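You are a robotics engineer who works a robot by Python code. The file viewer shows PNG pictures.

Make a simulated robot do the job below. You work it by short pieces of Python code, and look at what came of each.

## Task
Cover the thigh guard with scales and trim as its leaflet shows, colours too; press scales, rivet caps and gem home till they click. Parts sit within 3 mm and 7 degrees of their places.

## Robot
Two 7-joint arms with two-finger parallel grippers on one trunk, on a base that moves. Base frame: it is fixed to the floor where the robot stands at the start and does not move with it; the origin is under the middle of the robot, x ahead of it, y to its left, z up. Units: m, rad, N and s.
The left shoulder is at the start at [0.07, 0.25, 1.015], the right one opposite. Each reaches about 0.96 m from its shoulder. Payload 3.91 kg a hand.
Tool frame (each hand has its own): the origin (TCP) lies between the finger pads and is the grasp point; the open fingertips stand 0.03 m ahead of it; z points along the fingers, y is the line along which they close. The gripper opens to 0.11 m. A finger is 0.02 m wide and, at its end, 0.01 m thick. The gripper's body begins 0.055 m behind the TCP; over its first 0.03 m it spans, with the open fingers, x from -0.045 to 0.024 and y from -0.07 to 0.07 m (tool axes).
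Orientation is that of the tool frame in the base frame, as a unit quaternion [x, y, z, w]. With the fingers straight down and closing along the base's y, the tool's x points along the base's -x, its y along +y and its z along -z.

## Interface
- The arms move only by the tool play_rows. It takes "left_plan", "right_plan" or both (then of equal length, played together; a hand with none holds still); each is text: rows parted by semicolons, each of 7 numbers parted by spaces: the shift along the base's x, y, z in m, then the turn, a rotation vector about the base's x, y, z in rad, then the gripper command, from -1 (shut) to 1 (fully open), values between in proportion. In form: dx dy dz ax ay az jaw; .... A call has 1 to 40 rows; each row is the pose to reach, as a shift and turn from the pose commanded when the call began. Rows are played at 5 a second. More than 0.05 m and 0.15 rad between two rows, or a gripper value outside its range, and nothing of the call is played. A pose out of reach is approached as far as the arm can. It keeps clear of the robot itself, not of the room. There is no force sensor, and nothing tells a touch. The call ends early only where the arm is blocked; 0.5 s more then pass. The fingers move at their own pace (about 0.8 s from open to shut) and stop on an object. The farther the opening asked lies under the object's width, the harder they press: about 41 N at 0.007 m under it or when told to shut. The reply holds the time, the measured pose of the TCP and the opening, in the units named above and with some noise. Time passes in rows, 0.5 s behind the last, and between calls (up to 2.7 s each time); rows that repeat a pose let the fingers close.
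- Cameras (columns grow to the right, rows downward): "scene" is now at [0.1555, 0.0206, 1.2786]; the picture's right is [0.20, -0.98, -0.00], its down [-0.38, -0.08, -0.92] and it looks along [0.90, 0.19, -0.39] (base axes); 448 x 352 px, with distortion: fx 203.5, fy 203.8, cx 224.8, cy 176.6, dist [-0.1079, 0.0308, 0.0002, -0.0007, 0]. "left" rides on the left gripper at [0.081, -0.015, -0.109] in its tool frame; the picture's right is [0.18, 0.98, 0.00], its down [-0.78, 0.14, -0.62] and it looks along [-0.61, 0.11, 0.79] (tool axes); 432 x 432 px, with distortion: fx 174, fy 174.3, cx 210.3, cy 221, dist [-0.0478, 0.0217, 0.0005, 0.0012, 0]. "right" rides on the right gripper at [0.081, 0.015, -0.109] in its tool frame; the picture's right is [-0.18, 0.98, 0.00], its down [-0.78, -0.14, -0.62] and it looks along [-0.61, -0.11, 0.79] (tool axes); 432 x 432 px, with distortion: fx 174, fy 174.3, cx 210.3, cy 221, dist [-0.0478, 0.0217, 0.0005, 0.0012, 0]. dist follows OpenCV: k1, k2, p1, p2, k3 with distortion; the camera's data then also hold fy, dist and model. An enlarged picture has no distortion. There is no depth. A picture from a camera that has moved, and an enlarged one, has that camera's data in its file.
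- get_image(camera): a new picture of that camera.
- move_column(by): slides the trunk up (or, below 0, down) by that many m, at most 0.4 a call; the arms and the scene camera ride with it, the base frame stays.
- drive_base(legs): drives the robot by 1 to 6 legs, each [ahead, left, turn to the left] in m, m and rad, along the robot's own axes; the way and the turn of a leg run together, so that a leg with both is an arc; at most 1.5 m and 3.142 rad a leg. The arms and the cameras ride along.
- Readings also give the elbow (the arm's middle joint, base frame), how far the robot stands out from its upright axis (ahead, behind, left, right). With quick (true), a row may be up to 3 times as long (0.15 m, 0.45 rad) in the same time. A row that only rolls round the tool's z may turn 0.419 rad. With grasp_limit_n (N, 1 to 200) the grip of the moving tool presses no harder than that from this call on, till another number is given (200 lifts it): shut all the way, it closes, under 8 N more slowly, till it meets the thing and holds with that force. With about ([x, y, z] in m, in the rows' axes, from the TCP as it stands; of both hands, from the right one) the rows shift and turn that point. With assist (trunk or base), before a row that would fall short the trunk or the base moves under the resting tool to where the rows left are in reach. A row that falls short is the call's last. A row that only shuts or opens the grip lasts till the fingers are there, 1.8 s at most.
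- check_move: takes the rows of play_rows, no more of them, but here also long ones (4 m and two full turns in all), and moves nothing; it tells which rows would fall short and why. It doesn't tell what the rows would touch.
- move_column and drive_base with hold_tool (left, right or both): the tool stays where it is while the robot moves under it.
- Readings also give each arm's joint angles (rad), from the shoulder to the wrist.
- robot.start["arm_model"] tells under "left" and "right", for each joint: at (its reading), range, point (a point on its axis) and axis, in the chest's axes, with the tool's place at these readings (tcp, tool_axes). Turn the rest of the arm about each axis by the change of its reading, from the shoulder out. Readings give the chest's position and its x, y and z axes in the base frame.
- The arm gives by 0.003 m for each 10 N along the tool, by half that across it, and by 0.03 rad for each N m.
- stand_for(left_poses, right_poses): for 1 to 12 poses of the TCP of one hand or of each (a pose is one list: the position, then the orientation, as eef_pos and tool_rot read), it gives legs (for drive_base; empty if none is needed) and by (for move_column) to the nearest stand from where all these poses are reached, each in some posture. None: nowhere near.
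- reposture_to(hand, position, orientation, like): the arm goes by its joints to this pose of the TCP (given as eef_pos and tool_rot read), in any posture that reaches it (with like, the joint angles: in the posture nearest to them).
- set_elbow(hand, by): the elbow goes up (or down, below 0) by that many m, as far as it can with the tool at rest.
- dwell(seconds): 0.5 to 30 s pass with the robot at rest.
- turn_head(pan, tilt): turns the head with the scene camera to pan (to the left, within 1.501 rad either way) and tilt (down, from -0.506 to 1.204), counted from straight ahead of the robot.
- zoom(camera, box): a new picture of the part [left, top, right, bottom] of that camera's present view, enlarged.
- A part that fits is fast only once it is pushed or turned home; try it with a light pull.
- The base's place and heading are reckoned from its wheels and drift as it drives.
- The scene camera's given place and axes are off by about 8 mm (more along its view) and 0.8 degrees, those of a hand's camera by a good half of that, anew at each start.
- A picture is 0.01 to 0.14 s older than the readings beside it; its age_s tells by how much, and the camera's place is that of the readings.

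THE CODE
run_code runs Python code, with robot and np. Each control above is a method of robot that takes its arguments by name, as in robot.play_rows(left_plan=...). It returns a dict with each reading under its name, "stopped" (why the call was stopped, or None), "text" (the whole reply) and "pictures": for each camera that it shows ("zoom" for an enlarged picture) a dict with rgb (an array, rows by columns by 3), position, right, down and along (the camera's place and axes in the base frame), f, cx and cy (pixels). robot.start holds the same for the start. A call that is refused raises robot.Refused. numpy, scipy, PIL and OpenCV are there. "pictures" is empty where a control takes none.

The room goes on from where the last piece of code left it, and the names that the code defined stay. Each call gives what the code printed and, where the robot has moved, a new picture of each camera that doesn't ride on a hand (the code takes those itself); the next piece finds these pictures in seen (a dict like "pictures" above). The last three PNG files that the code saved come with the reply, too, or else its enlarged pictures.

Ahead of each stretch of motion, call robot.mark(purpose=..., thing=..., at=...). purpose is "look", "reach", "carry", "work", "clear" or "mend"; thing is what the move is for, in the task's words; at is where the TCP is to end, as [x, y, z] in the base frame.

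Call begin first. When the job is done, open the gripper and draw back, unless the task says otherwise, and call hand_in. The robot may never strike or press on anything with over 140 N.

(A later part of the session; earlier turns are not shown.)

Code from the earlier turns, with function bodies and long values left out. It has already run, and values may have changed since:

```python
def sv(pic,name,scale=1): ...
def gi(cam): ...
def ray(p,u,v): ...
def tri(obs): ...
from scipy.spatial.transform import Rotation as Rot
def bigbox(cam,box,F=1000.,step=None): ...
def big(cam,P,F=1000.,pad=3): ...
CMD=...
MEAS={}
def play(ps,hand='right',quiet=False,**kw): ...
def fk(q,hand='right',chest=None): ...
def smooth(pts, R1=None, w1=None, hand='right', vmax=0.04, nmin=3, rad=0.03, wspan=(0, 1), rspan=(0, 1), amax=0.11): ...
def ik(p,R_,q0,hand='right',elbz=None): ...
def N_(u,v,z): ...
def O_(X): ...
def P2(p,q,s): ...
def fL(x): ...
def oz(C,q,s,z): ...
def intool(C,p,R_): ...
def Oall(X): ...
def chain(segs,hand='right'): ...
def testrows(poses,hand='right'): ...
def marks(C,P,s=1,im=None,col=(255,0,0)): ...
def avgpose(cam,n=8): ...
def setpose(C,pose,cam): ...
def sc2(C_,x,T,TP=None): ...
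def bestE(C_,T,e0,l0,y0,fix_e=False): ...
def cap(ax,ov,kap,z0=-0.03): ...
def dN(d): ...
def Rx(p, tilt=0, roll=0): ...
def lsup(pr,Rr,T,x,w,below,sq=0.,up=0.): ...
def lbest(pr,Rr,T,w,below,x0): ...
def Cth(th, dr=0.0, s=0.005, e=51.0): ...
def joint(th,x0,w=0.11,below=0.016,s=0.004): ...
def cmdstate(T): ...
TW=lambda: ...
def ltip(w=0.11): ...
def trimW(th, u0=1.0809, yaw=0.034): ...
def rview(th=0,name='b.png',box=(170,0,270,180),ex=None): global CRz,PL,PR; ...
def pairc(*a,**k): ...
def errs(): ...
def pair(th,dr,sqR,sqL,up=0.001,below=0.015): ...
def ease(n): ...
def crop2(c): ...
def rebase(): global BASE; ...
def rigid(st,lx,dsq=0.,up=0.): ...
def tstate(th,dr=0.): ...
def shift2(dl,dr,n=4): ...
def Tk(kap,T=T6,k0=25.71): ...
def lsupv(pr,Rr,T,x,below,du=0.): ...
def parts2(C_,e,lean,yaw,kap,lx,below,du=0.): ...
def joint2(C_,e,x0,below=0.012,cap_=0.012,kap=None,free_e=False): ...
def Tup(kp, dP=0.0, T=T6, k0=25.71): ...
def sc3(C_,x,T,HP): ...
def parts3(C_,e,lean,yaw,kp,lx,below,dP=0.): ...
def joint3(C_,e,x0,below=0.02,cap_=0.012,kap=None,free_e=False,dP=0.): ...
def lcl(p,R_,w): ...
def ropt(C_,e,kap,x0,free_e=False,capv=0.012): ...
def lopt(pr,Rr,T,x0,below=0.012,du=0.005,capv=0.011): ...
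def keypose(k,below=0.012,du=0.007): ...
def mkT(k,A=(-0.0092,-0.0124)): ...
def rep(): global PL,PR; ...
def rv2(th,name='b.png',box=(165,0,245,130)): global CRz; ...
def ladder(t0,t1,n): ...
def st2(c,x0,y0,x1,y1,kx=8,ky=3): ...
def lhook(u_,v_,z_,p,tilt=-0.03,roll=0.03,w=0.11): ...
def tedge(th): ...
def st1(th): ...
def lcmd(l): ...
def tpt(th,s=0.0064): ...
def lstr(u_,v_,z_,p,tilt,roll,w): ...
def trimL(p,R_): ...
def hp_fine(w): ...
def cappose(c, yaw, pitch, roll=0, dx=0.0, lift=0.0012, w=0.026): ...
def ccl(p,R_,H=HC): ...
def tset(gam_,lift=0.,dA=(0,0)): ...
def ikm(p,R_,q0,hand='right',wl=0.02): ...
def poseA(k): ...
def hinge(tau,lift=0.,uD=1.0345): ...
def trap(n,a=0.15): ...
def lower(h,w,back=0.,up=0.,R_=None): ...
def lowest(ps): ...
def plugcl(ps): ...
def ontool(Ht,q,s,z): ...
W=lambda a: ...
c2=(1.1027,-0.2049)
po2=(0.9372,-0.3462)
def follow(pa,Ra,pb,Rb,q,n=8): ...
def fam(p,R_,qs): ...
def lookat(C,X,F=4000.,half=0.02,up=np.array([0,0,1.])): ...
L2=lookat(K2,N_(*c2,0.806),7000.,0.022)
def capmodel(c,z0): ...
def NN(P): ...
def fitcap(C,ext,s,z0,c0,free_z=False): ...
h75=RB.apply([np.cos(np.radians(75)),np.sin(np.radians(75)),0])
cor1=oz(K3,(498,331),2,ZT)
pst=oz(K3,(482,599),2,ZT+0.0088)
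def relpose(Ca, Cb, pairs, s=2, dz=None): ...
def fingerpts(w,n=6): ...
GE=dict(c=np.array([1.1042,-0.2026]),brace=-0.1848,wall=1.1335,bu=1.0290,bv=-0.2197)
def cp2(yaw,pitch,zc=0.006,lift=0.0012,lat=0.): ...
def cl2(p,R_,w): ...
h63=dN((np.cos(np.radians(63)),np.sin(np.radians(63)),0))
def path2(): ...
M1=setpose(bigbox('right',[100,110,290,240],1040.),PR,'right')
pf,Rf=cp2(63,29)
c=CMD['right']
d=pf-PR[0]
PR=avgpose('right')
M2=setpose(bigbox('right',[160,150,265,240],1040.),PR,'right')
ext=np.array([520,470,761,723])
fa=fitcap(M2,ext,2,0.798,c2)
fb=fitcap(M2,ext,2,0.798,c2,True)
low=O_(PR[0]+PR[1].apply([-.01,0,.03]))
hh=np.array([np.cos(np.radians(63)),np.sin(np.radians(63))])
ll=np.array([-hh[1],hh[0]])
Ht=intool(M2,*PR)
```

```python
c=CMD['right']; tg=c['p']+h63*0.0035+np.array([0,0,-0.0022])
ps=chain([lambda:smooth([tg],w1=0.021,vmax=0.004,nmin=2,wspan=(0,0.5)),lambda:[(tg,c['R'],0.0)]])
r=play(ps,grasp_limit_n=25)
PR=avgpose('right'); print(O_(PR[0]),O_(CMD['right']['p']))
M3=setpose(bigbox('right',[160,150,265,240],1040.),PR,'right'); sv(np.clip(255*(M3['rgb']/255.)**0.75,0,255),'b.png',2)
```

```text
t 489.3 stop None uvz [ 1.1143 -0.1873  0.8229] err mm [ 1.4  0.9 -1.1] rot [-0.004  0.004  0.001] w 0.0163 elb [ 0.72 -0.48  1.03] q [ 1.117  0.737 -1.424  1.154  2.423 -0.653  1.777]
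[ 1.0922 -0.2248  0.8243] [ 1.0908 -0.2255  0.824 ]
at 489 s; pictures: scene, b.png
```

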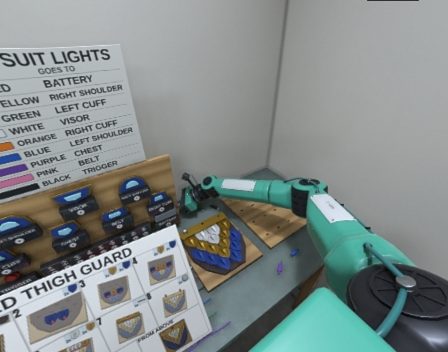

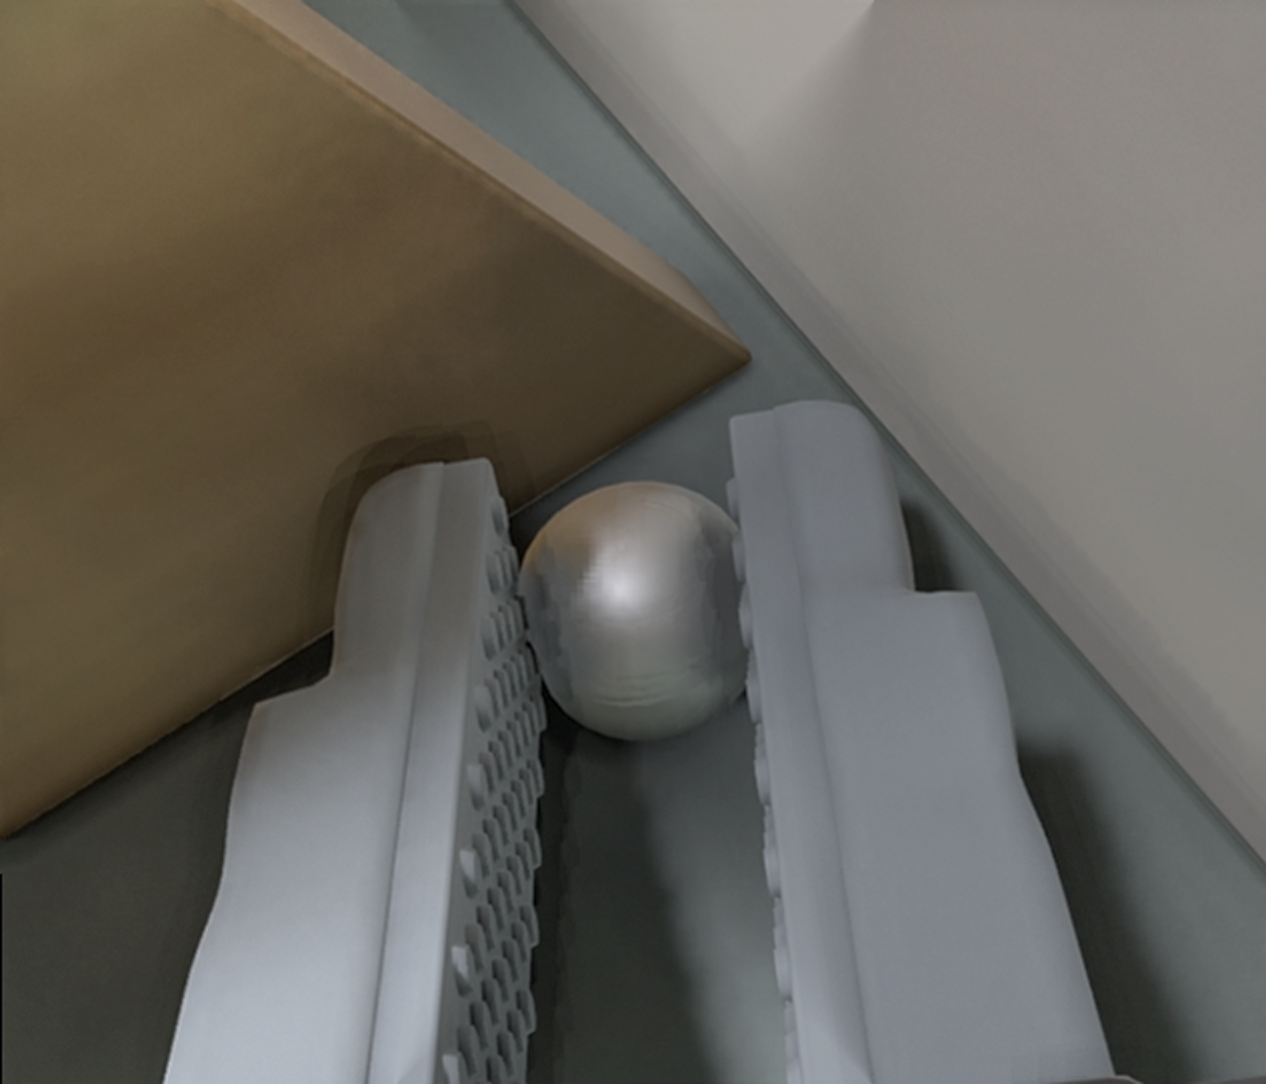

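```python
ext=np.array([521,481,765,740])
f1=fitcap(M3,ext,2,0.798,c2); f2=fitcap(M3,ext,2,0.798,c2,True); print(f1,f2,'brace end',oz(M3,(750,357),2,0.798))
capT=PR[1].inv().apply(N_(*f1[0],0.798)-PR[0]); upT=PR[1].inv().apply([0,0,1.]); print('base centre in tool',capT,upT)
low=O_(PR[0]+PR[1].apply([-.01,0,.03])); print('lower corner',low,'cap ahead',(f1[0]-low[:2])@hh)
c=CMD['right']; Rp=Rot.from_rotvec([0,0,np.radians(12)])*c['R']
pp=N_(*po2,0.852)-Rp.apply(capT); stop=pp-h75*0.02
ps=smooth([c['p']-h63*0.03+np.array([0,0,0.022]),N_(1.05,-0.32,0.875),N_(0.97,-0.385,0.885),stop],Rp,vmax=0.035,rad=0.04,rspan=(0.3,0.95))
print(len(ps),testrows(ps),O_(stop))
for p,R_,w in ps: print(np.round(O_(p),3),cl2(p,R_,0.017)[:2])
q,e=ik(stop,Rp,MEAS['right']['q'],elbz=1.05); print(np.round(q,2),e,O_(fk(q)[2][3]))
```

```text
(array([ 1.1034, -0.2027]), array([ 1.3,  1.3, -1.3, -1.1])) (array([ 1.1031, -0.2035,  0.7994]), array([ 0.1, -0.1, -0.1,  0.1])) brace end [ 1.1248 -0.185   0.798 ]
base centre in tool [-0.0107 -0.      0.0344] [ 0.8716 -0.0041 -0.4902]
lower corner [ 1.1018 -0.2058  0.8008] cap ahead 0.0035112798235799403
13 every row is in reach [ 0.9256 -0.3896  0.8781]
[ 1.089 -0.229  0.827] [('body/green', 6.5), ('finger/brace', 6.6)]
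[ 1.085 -0.237  0.834] [('body/green', 8.2), ('body/wall', 14.7)]
[ 1.078 -0.252  0.844] [('body/green', 17.9), ('body/wall', 21.4)]
[ 1.07  -0.271  0.854] [('body/green', 28.2), ('body/wall', 29.8)]
[ 1.06  -0.294  0.864] [('finger/green', 38.0), ('body/wall', 38.9)]
[ 1.045 -0.318  0.872] [('finger/green', 37.1), ('body/wall', 51.4)]
[ 1.025 -0.34   0.878] [('finger/green', 42.6), ('body/table', 66.3)]
[ 1.003 -0.358  0.881] [('finger/green', 45.6), ('body/table', 69.3)]
[ 0.981 -0.374  0.883] [('finger/green', 53.4), ('body/table', 71.2)]
[ 0.96  -0.384  0.883] [('finger/green', 67.2), ('body/table', 71.0)]
[ 0.942 -0.388  0.881] [('body/table', 69.1), ('finger/green', 79.7)]
[ 0.93  -0.389  0.879] [('body/table', 67.2), ('finger/green', 88.5)]
[ 0.926 -0.39   0.878] [('body/table', 66.5), ('finger/green', 91.8)]
[ 0.77  1.19 -0.99  1.48  2.42 -1.04  1.63] 3.065509077175229e-06 [ 0.5266 -0.6155  1.05  ]
at 489 s; pictures: scene
```

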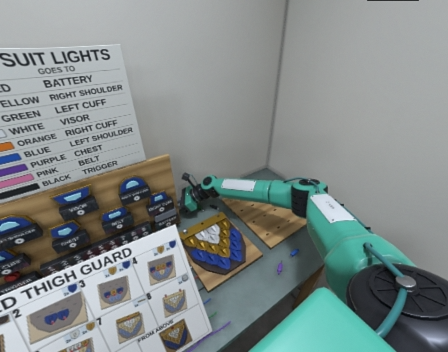

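```python
capT=PR[1].inv().apply(N_(*f2[0])-PR[0]); print(capT)
pp=N_(*po2,0.852)-Rp.apply(capT); stop=pp-h75*0.022
ps=smooth([c['p']-h63*0.025+np.array([0,0,0.024]),N_(1.05,-0.32,0.877),N_(0.97,-0.385,0.885),stop],Rp,vmax=0.03,rad=0.04,rspan=(0.3,0.95))
robot.mark(purpose='carry',thing='rivet cap',at=list(pp-np.array([0,0,0.017])))
r=play(ps)
PR=avgpose('right'); print(O_(PR[0]),O_(CMD['right']['p']))
M4=setpose(bigbox('right',[160,130,265,240],1040.),PR,'right')
def capring(PR): return np.array([PR[0]+PR[1].apply(capT+Ru.apply(p)) for p in capmodel((0,0),0)[::3]])
Ru=Rot.align_vectors([upT],[[0,0,1.]])[0]
sv(marks(M4,capring(PR),2),'a.png')
```

```text
[-0.0099  0.0001  0.033 ]
t 492.7 stop None uvz [ 0.9565 -0.3595  0.8763] err mm [ 2.4  0.3 -0.4] rot [0.003 0.002 0.006] w 0.0162 elb [ 0.57 -0.61  1.08] q [ 0.981  1.229 -1.286  1.48   2.552 -0.99   1.543]
[ 0.927  -0.3904  0.8772] [ 0.9252 -0.3907  0.8767]
at 493 s; pictures: scene, a.png
```

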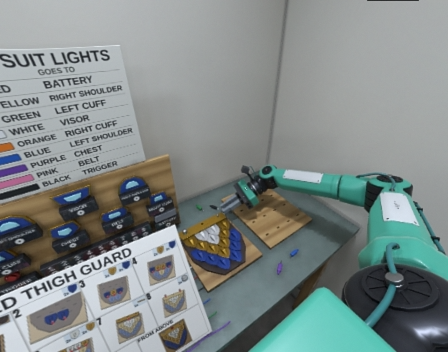

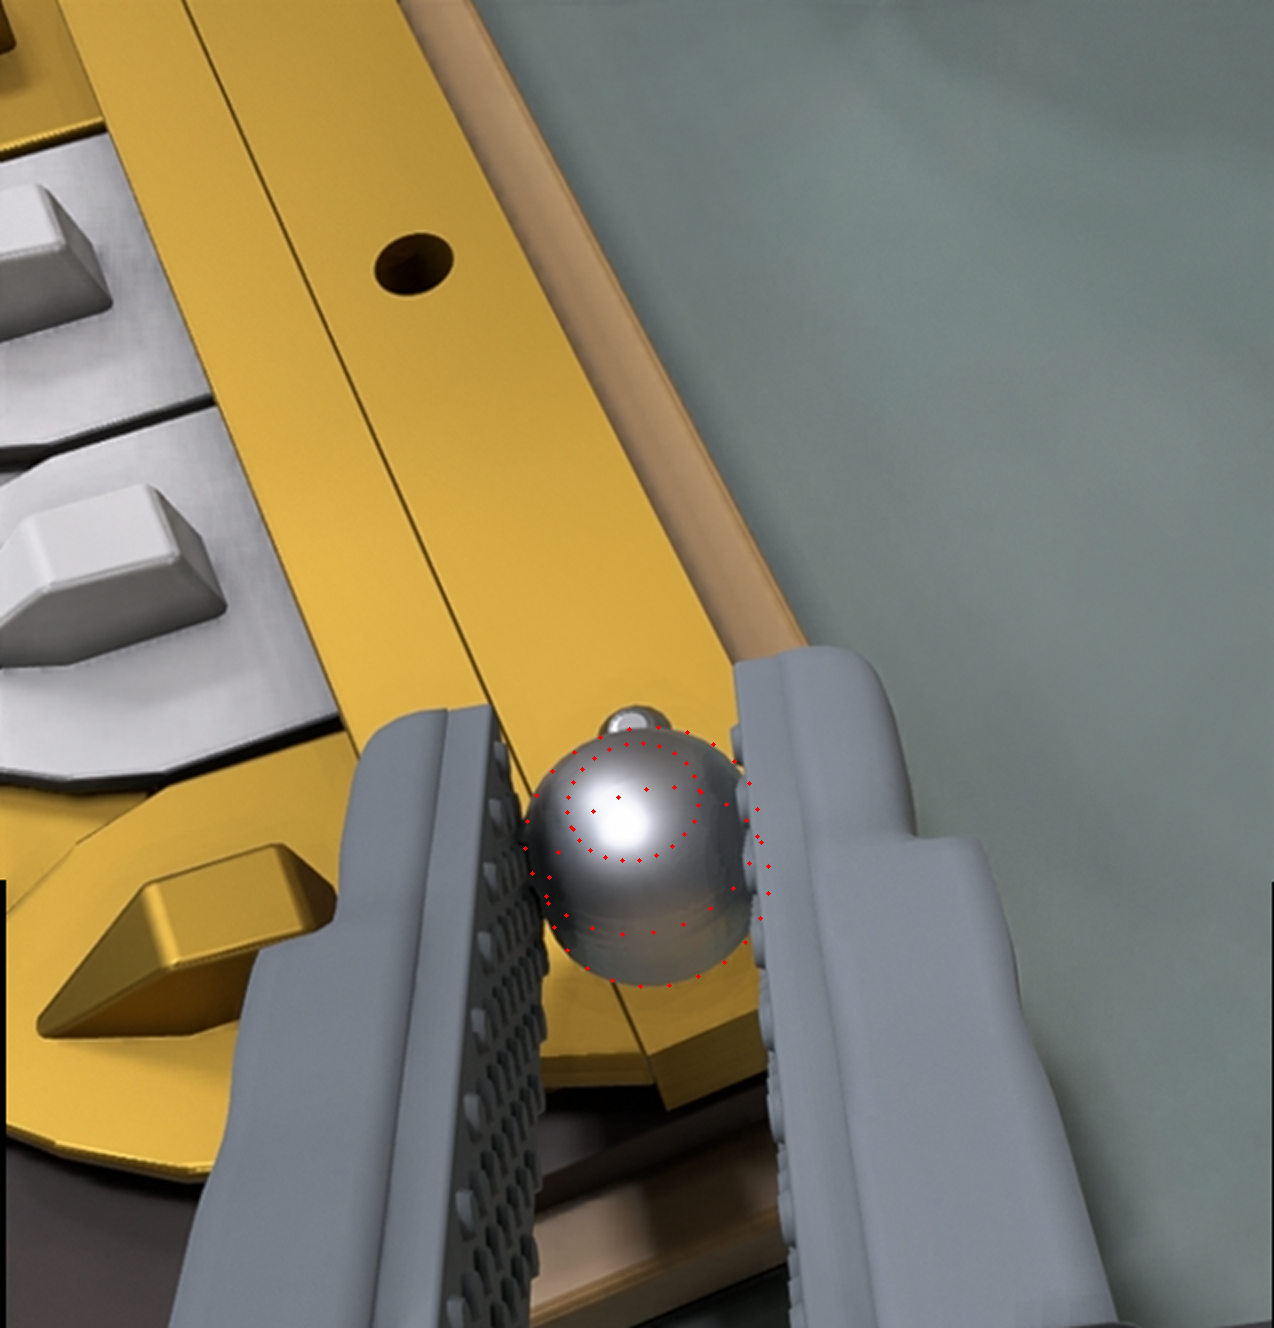

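```python
for z in(0.831,0.834,0.837):
    a,b=oz(M4,(184,0),2,z),oz(M4,(649,1053),2,z); e0_,e1_=oz(M4,(398,0),2,z),oz(M4,(733,660),2,z); t_=(a-b)/np.linalg.norm(a-b)
    hm_=oz(M4,(414,264),2,z); ps_=oz(M4,(631,724),2,z+0.0088)
    print(z,'width',[round(1e3*np.linalg.norm(np.cross(e-b,t_)),2) for e in(e0_,e1_)],'hole',hm_,'post',ps_,'hole-post',np.linalg.norm((hm_-ps_)[:2]),'post-end',(ps_-b)@t_)
print('other end: post-end',(np.array(cor1)-pst)[:2], 'cap base',O_(PR[0]+PR[1].apply(capT)),PR[1].apply(upT))
Z=big('left',[N_(*po2,0.845)+np.array([a,b,0]) for a in(-.01,.01) for b in(-.01,.01)],1040.); L_=lookat(Z,N_(*po2,0.845),9000.,0.035); sv(np.clip(255*(L_['rgb']/255.)**0.75,0,255),'b.png')
Z=big('scene',[N_(*po2,0.845)+np.array([a,b,0]) for a in(-.01,.01) for b in(-.01,.01)],1220.); L_=lookat(Z,N_(*po2,0.845),8000.,0.04); sv(np.clip(255*(L_['rgb']/255.)**0.75,0,255),'a.png')
```

```text
0.831 width [np.float64(22.79), np.float64(22.67)] hole [ 0.937  -0.2722  0.831 ] post [ 0.9376 -0.3434  0.8398] hole-post 0.07126781640005095 post-end 0.026909838552106758
0.834 width [np.float64(22.38), np.float64(22.26)] hole [ 0.9368 -0.2753  0.834 ] post [ 0.9373 -0.3454  0.8428] hole-post 0.07010062923969829 post-end 0.026325411675964815
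0.837 width [np.float64(21.97), np.float64(21.86)] hole [ 0.9366 -0.2785  0.837 ] post [ 0.9371 -0.3474  0.8458] hole-post 0.06893344489590311 post-end 0.025740984799822796
other end: post-end [0.0111 0.0257] cap base [ 0.9332 -0.3671  0.8525] [ 0.0009 -0.0073  1.    ]
at 493 s; pictures: b.png, a.png
```

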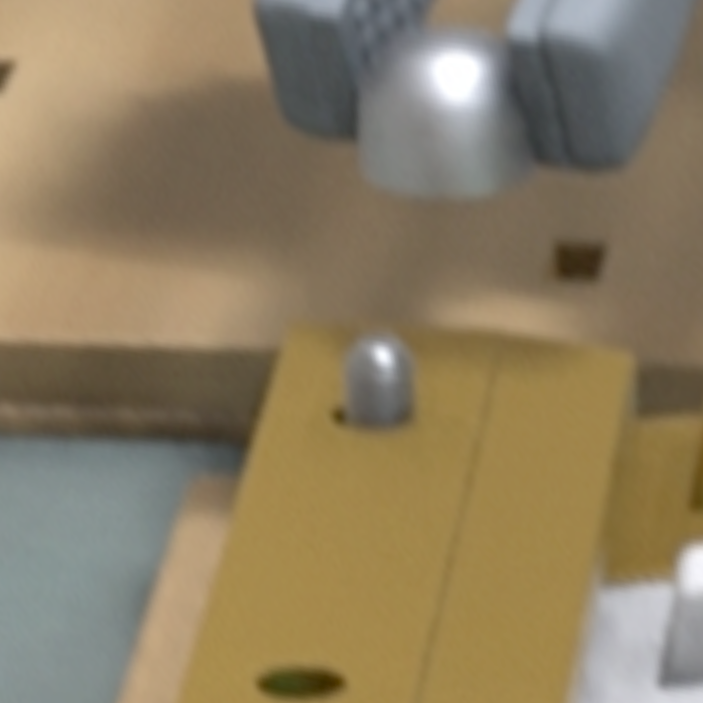

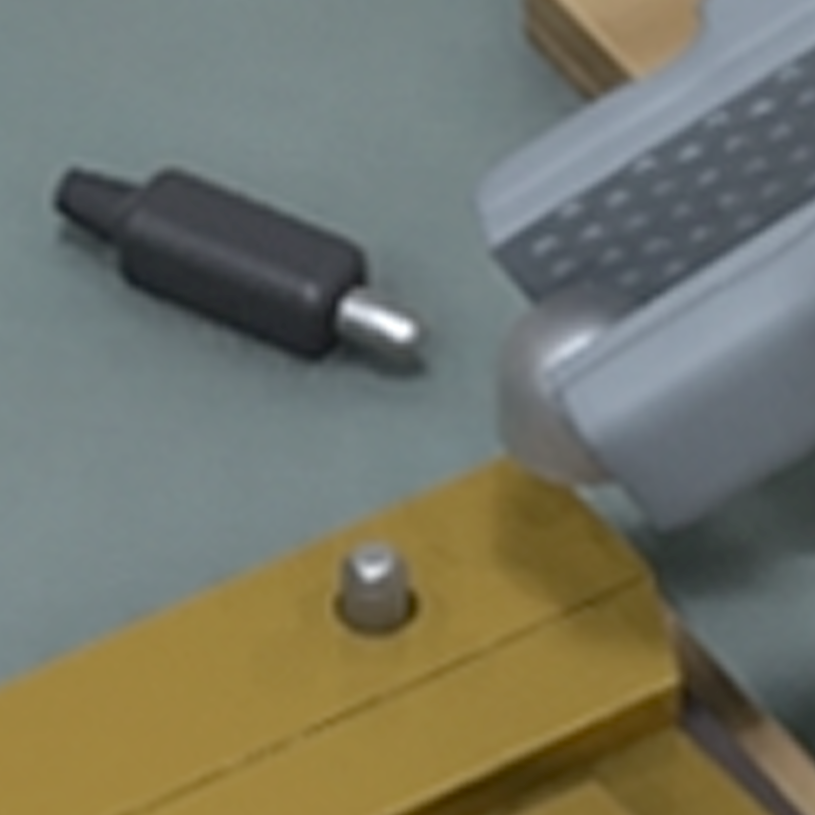

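```python
ZT=0.8347
pst=oz(M4,(631,724),2,ZT+0.0088); d=pst-O_(PR[0]+PR[1].apply(capT)); print(pst,d)
c=CMD['right']
r=play(smooth([c['p']+dN((d[0],d[1]-0.001,-0.002)),c['p']+dN((d[0],d[1],-0.0055))],vmax=0.01,rad=0.004))
PR=avgpose('right'); print(O_(PR[0]),O_(CMD['right']['p']))
M5=setpose(bigbox('right',[160,130,265,240],1040.),PR,'right')
sv(marks(M5,capring(PR),2),'a.png')
Z=big('left',[N_(*po2,0.845)+np.array([a,b,0]) for a in(-.01,.01) for b in(-.01,.01)],1040.); L_=lookat(Z,N_(*po2,0.845),9000.,0.035); sv(np.clip(255*(L_['rgb']/255.)**0.75,0,255),'b.png')
```

```text
[ 0.9373 -0.3459  0.8435] [ 0.0041  0.0212 -0.009 ]
t 494.2 stop None uvz [ 0.9586 -0.3388  0.8715] err mm [ 1.3 -0.3  0.3] rot [0.003 0.002 0.006] w 0.0162 elb [ 0.58 -0.6   1.08] q [ 1.014  1.206 -1.337  1.503  2.55  -0.941  1.557]
[ 0.9318 -0.3696  0.8708] [ 0.9292 -0.3695  0.8712]
at 494 s; pictures: scene, a.png, b.png
```

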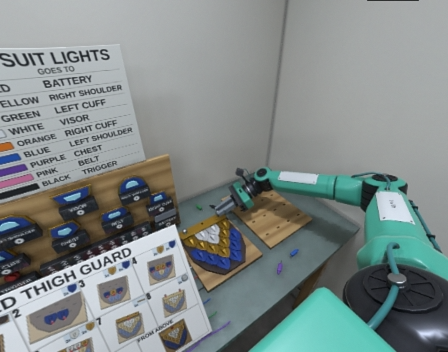

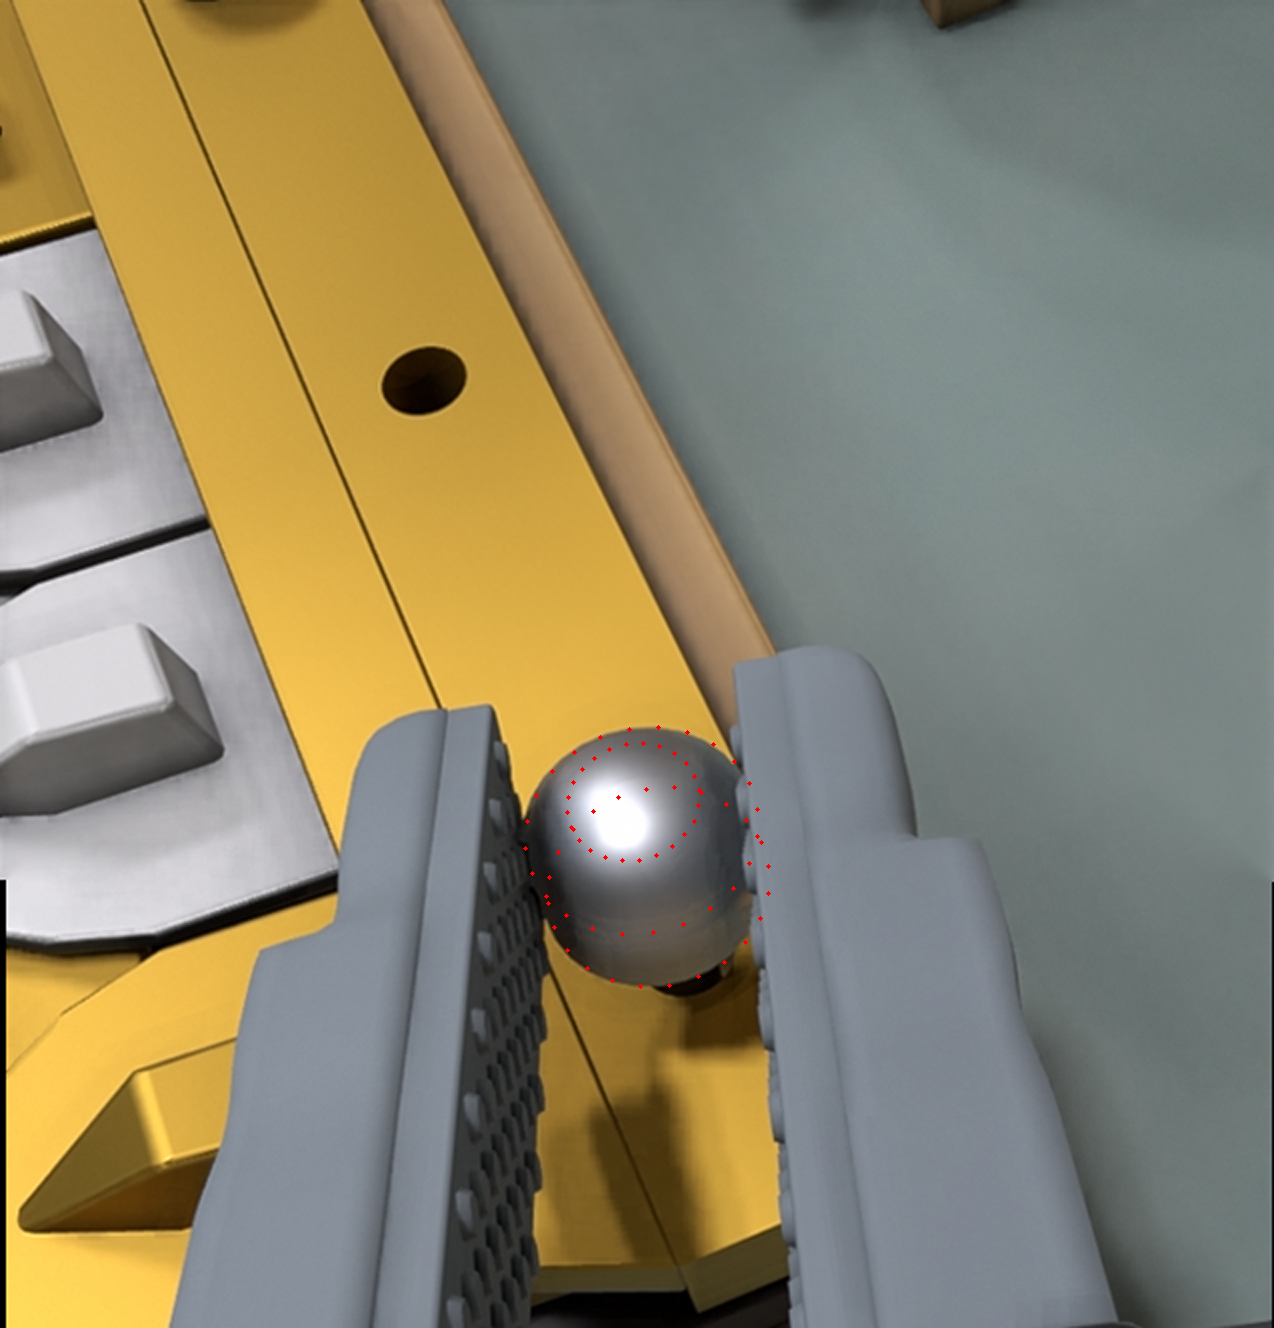

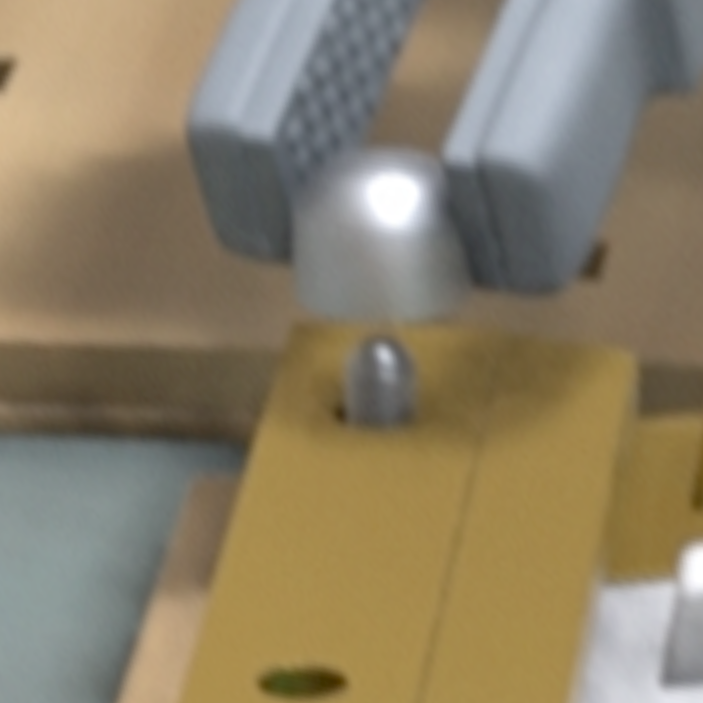

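```python
x,res=relpose(M4,M5,[((414,264),(424,381),ZT),((649,1053),(680,1268),ZT),((226,606),(222,750),0.829),((111,305),(102,416),0.829)],dz=0.0009)
print(x,res); cb=O_(PR[0]+x+PR[1].apply(capT)); print('cap base',cb,'post',pst)
Z=big('scene',[N_(*po2,0.845)+np.array([a,b,0]) for a in(-.01,.01) for b in(-.01,.01)],1220.); LS=lookat(Z,N_(*po2,0.845),10000.,0.03); sv(np.clip(255*(LS['rgb']/255.)**0.75,0,255),'a.png')
print('scene dirs',Oall(np.array([LS['right'],LS['down'],LS['along']])+N_(0,0,0)),np.linalg.norm(N_(*po2,0.845)-LS['position']))
print('left dirs',Oall(np.array([L_['right'],L_['down'],L_['along']])+N_(0,0,0)),np.linalg.norm(N_(*po2,0.845)-L_['position']))
```

```text
[-0.0007  0.0005  0.0006] [-0.2 -0.2  0.9 -1.5  0.7  1.1 -1.7  1.  -1. ]
cap base [ 0.9375 -0.3456  0.8467] post [ 0.9373 -0.3459  0.8435]
scene dirs [[-0.5253 -0.8509  0.    ]
 [-0.6026  0.372  -0.706 ]
 [ 0.6008 -0.3709 -0.7082]] 0.784975486176286
left dirs [[-0.9938 -0.1114  0.    ]
 [-0.0387  0.3451 -0.9378]
 [ 0.1045 -0.9319 -0.3472]] 0.8968064962962299
at 494 s; pictures: a.png
```

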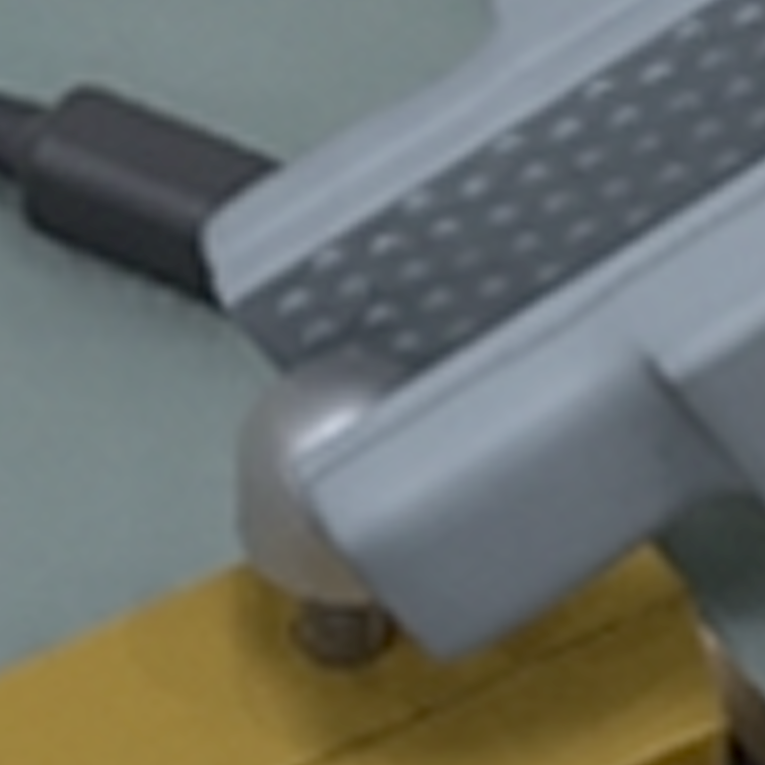

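```python
c=CMD['right']; p0=c['p']+dN((0,0.0006,0))
r=play(smooth([p0+np.array([0,0,-0.002]),p0+np.array([0,0,-0.0135])],vmax=0.004,rad=0.002),grasp_limit_n=40)
PR=avgpose('right'); print(O_(PR[0]),O_(CMD['right']['p']),'cap base',O_(PR[0]+PR[1].apply(capT)))
M6=setpose(bigbox('right',[160,130,265,240],1040.),PR,'right')
sv(marks(M6,capring(PR),2),'a.png')
def side(X,name,half=0.035):
    Z=big('left',[X+np.array([a,b,0]) for a in(-.01,.01) for b in(-.01,.01)],1040.); L_=lookat(Z,X,9000.,half); sv(np.clip(255*(L_['rgb']/255.)**0.75,0,255),name); return L_
_=side(N_(*po2,0.845),'b.png')
```

```text
t 496.1 stop None uvz [ 0.9601 -0.3362  0.86  ] err mm [2.9 1.8 2.3] rot [0.005 0.002 0.006] w 0.0163 elb [ 0.59 -0.6   1.07] q [ 0.991  1.19  -1.333  1.48   2.559 -0.939  1.529]
[ 0.9326 -0.3687  0.8597] [ 0.9292 -0.3689  0.8577] cap base [ 0.9388 -0.3453  0.8351]
at 496 s; pictures: scene, a.png, b.png
```

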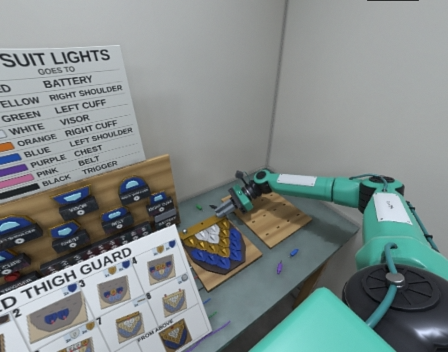

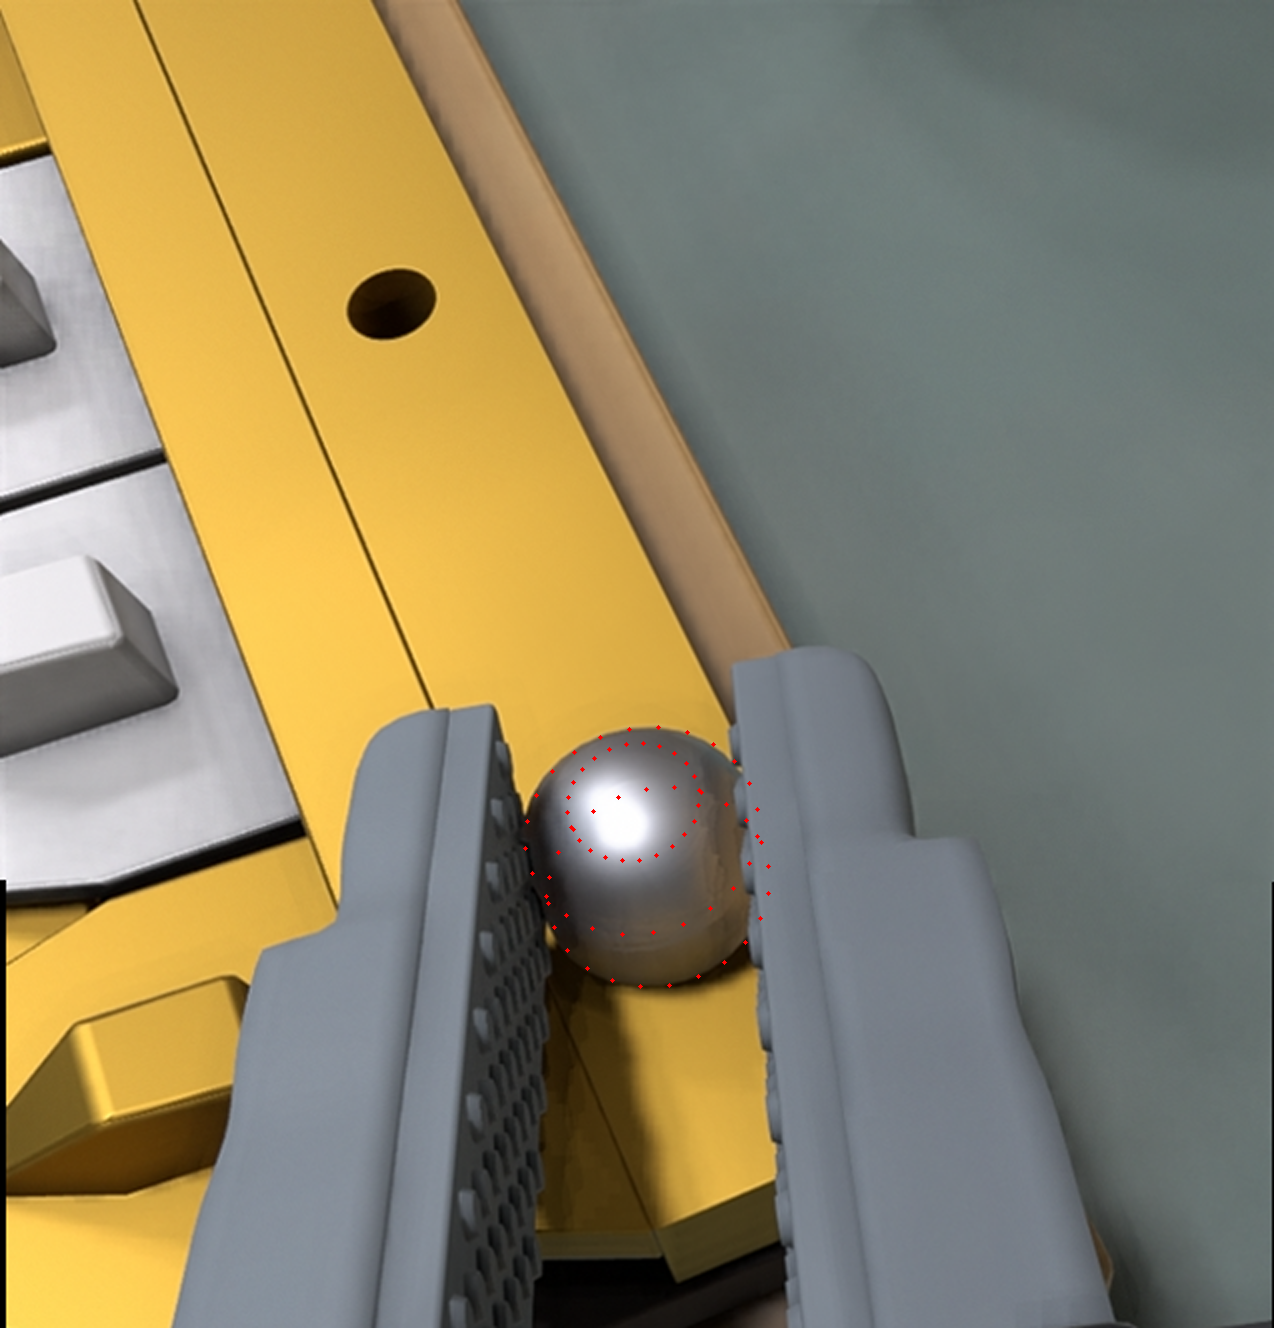

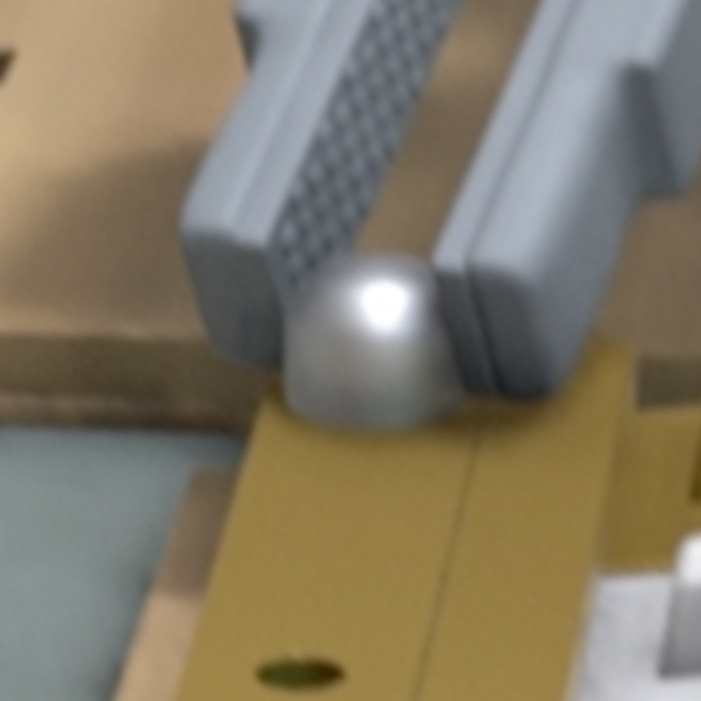

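```python
robot.mark(purpose='work',thing='rivet cap',at=list(PR[0]-np.array([0,0,0.001])))
c=CMD['right']; pz=c['p'].copy()
r=play(smooth([pz+np.array([0,0,-0.007])+h75*0.0005],vmax=0.004))
PR=avgpose('right'); print(O_(PR[0]),O_(CMD['right']['p']),'cap base',O_(PR[0]+PR[1].apply(capT)))
_=side(N_(*po2,0.845),'a.png')
pn=pz+np.array([0,0,0.001])
r=play(smooth([pn],vmax=0.008),quiet=True)
r=play([(pn,c['R'],0.0),(pn+np.array([0,0,0.002]),c['R'],0.0),(pn+np.array([0,0,0.0045]),c['R'],0.0)],grasp_limit_n=2)
PR=avgpose('right'); print(O_(PR[0]),O_(CMD['right']['p']),'cap base',O_(PR[0]+PR[1].apply(capT)))
M7=setpose(bigbox('right',[160,130,265,240],1040.),PR,'right'); sv(marks(M7,capring(PR),2),'b.png')
_=side(N_(*po2,0.845),'c.png')
```

```text
t 497.1 stop None uvz [ 0.9588 -0.3377  0.8587] err mm [ 1.5 -0.3  8. ] rot [ 0.011 -0.005  0.004] w 0.0163 elb [ 0.58 -0.6   1.07] q [ 0.981  1.187 -1.326  1.473  2.569 -0.941  1.513]
[ 0.9317 -0.3677  0.8572] [ 0.9293 -0.3684  0.8507] cap base [ 0.9381 -0.3442  0.8328]
t 498.9 stop None uvz [ 0.9578 -0.3379  0.8624] err mm [ 0.6 -0.  -0.8] rot [-0.006  0.009 -0.002] w 0.0172 elb [ 0.58 -0.6   1.08] q [ 0.997  1.201 -1.332  1.501  2.539 -0.93   1.559]
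[ 0.9304 -0.3691  0.8628] [ 0.9292 -0.3689  0.8632] cap base [ 0.9365 -0.346   0.8379]
at 499 s; pictures: scene, a.png, b.png, c.png
```

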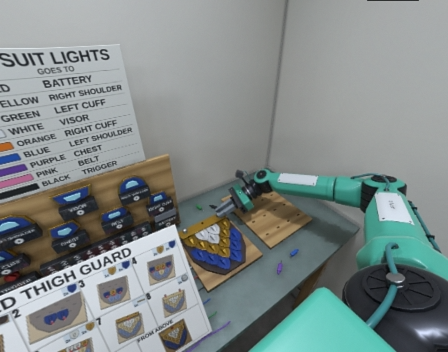

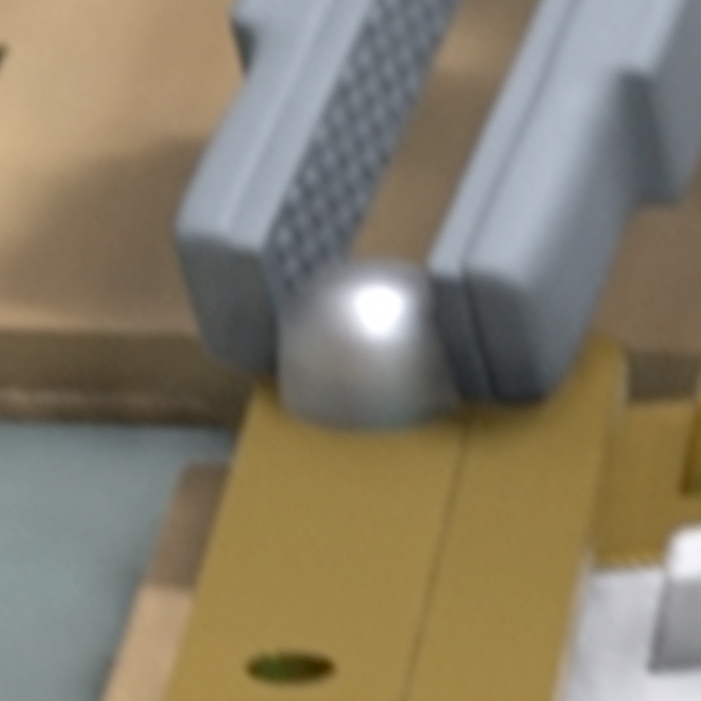

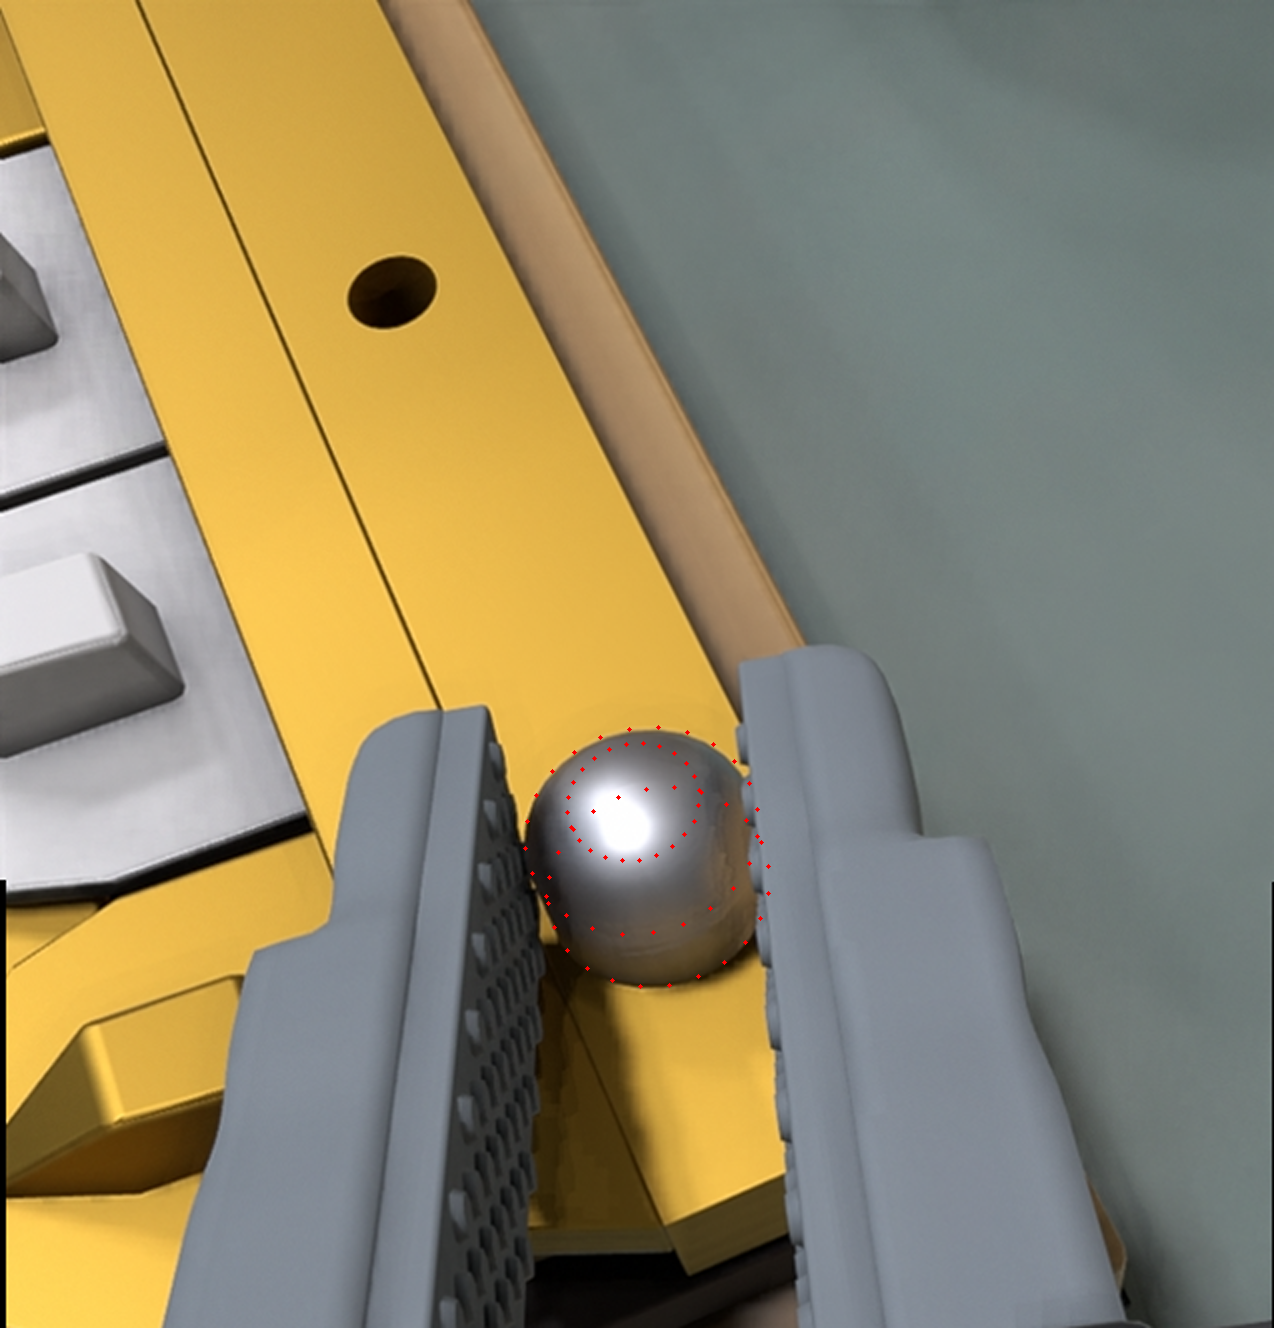

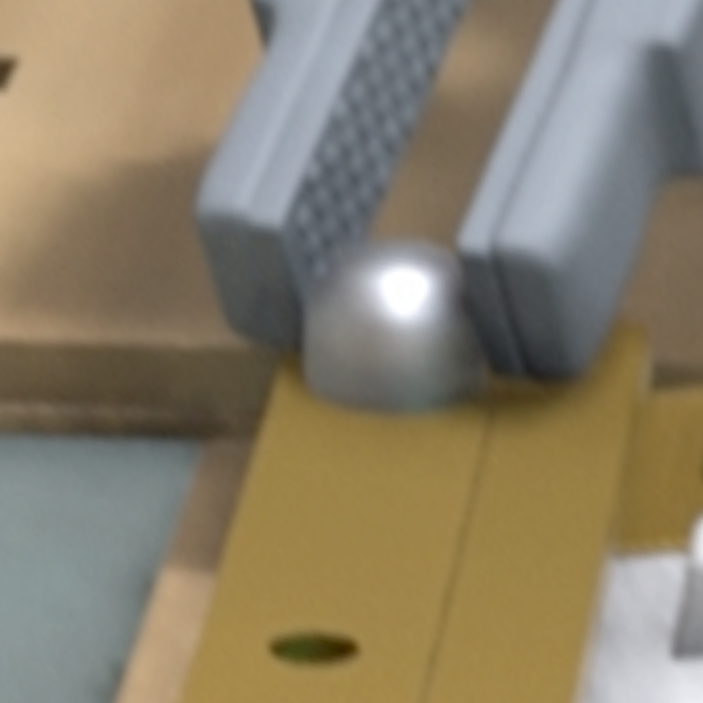

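```python
r=play(smooth([pn-np.array([0,0,0.0005])],vmax=0.003))
_=side(N_(*po2,0.845),'c.png')
PL=avgpose('left'); a=gi('left'); sv(a,'a.png',2)
G1=setpose(big('left',[N_(0.94+du,0.23+dv,0.82) for du in(-.05,.05) for dv in(-.06,.06)],1040.),PL,'left'); sv(np.clip(255*(G1['rgb']/255.)**0.75,0,255),'b.png',2)
```

```text
t 499.8 stop None uvz [ 0.9586 -0.338   0.8603] err mm [ 1.4 -0.1  2.1] rot [-0.002  0.006 -0.001] w 0.017 elb [ 0.58 -0.6   1.07] q [ 0.988  1.194 -1.326  1.491  2.546 -0.93   1.548]
at 500 s; pictures: scene, c.png, a.png, b.png
```

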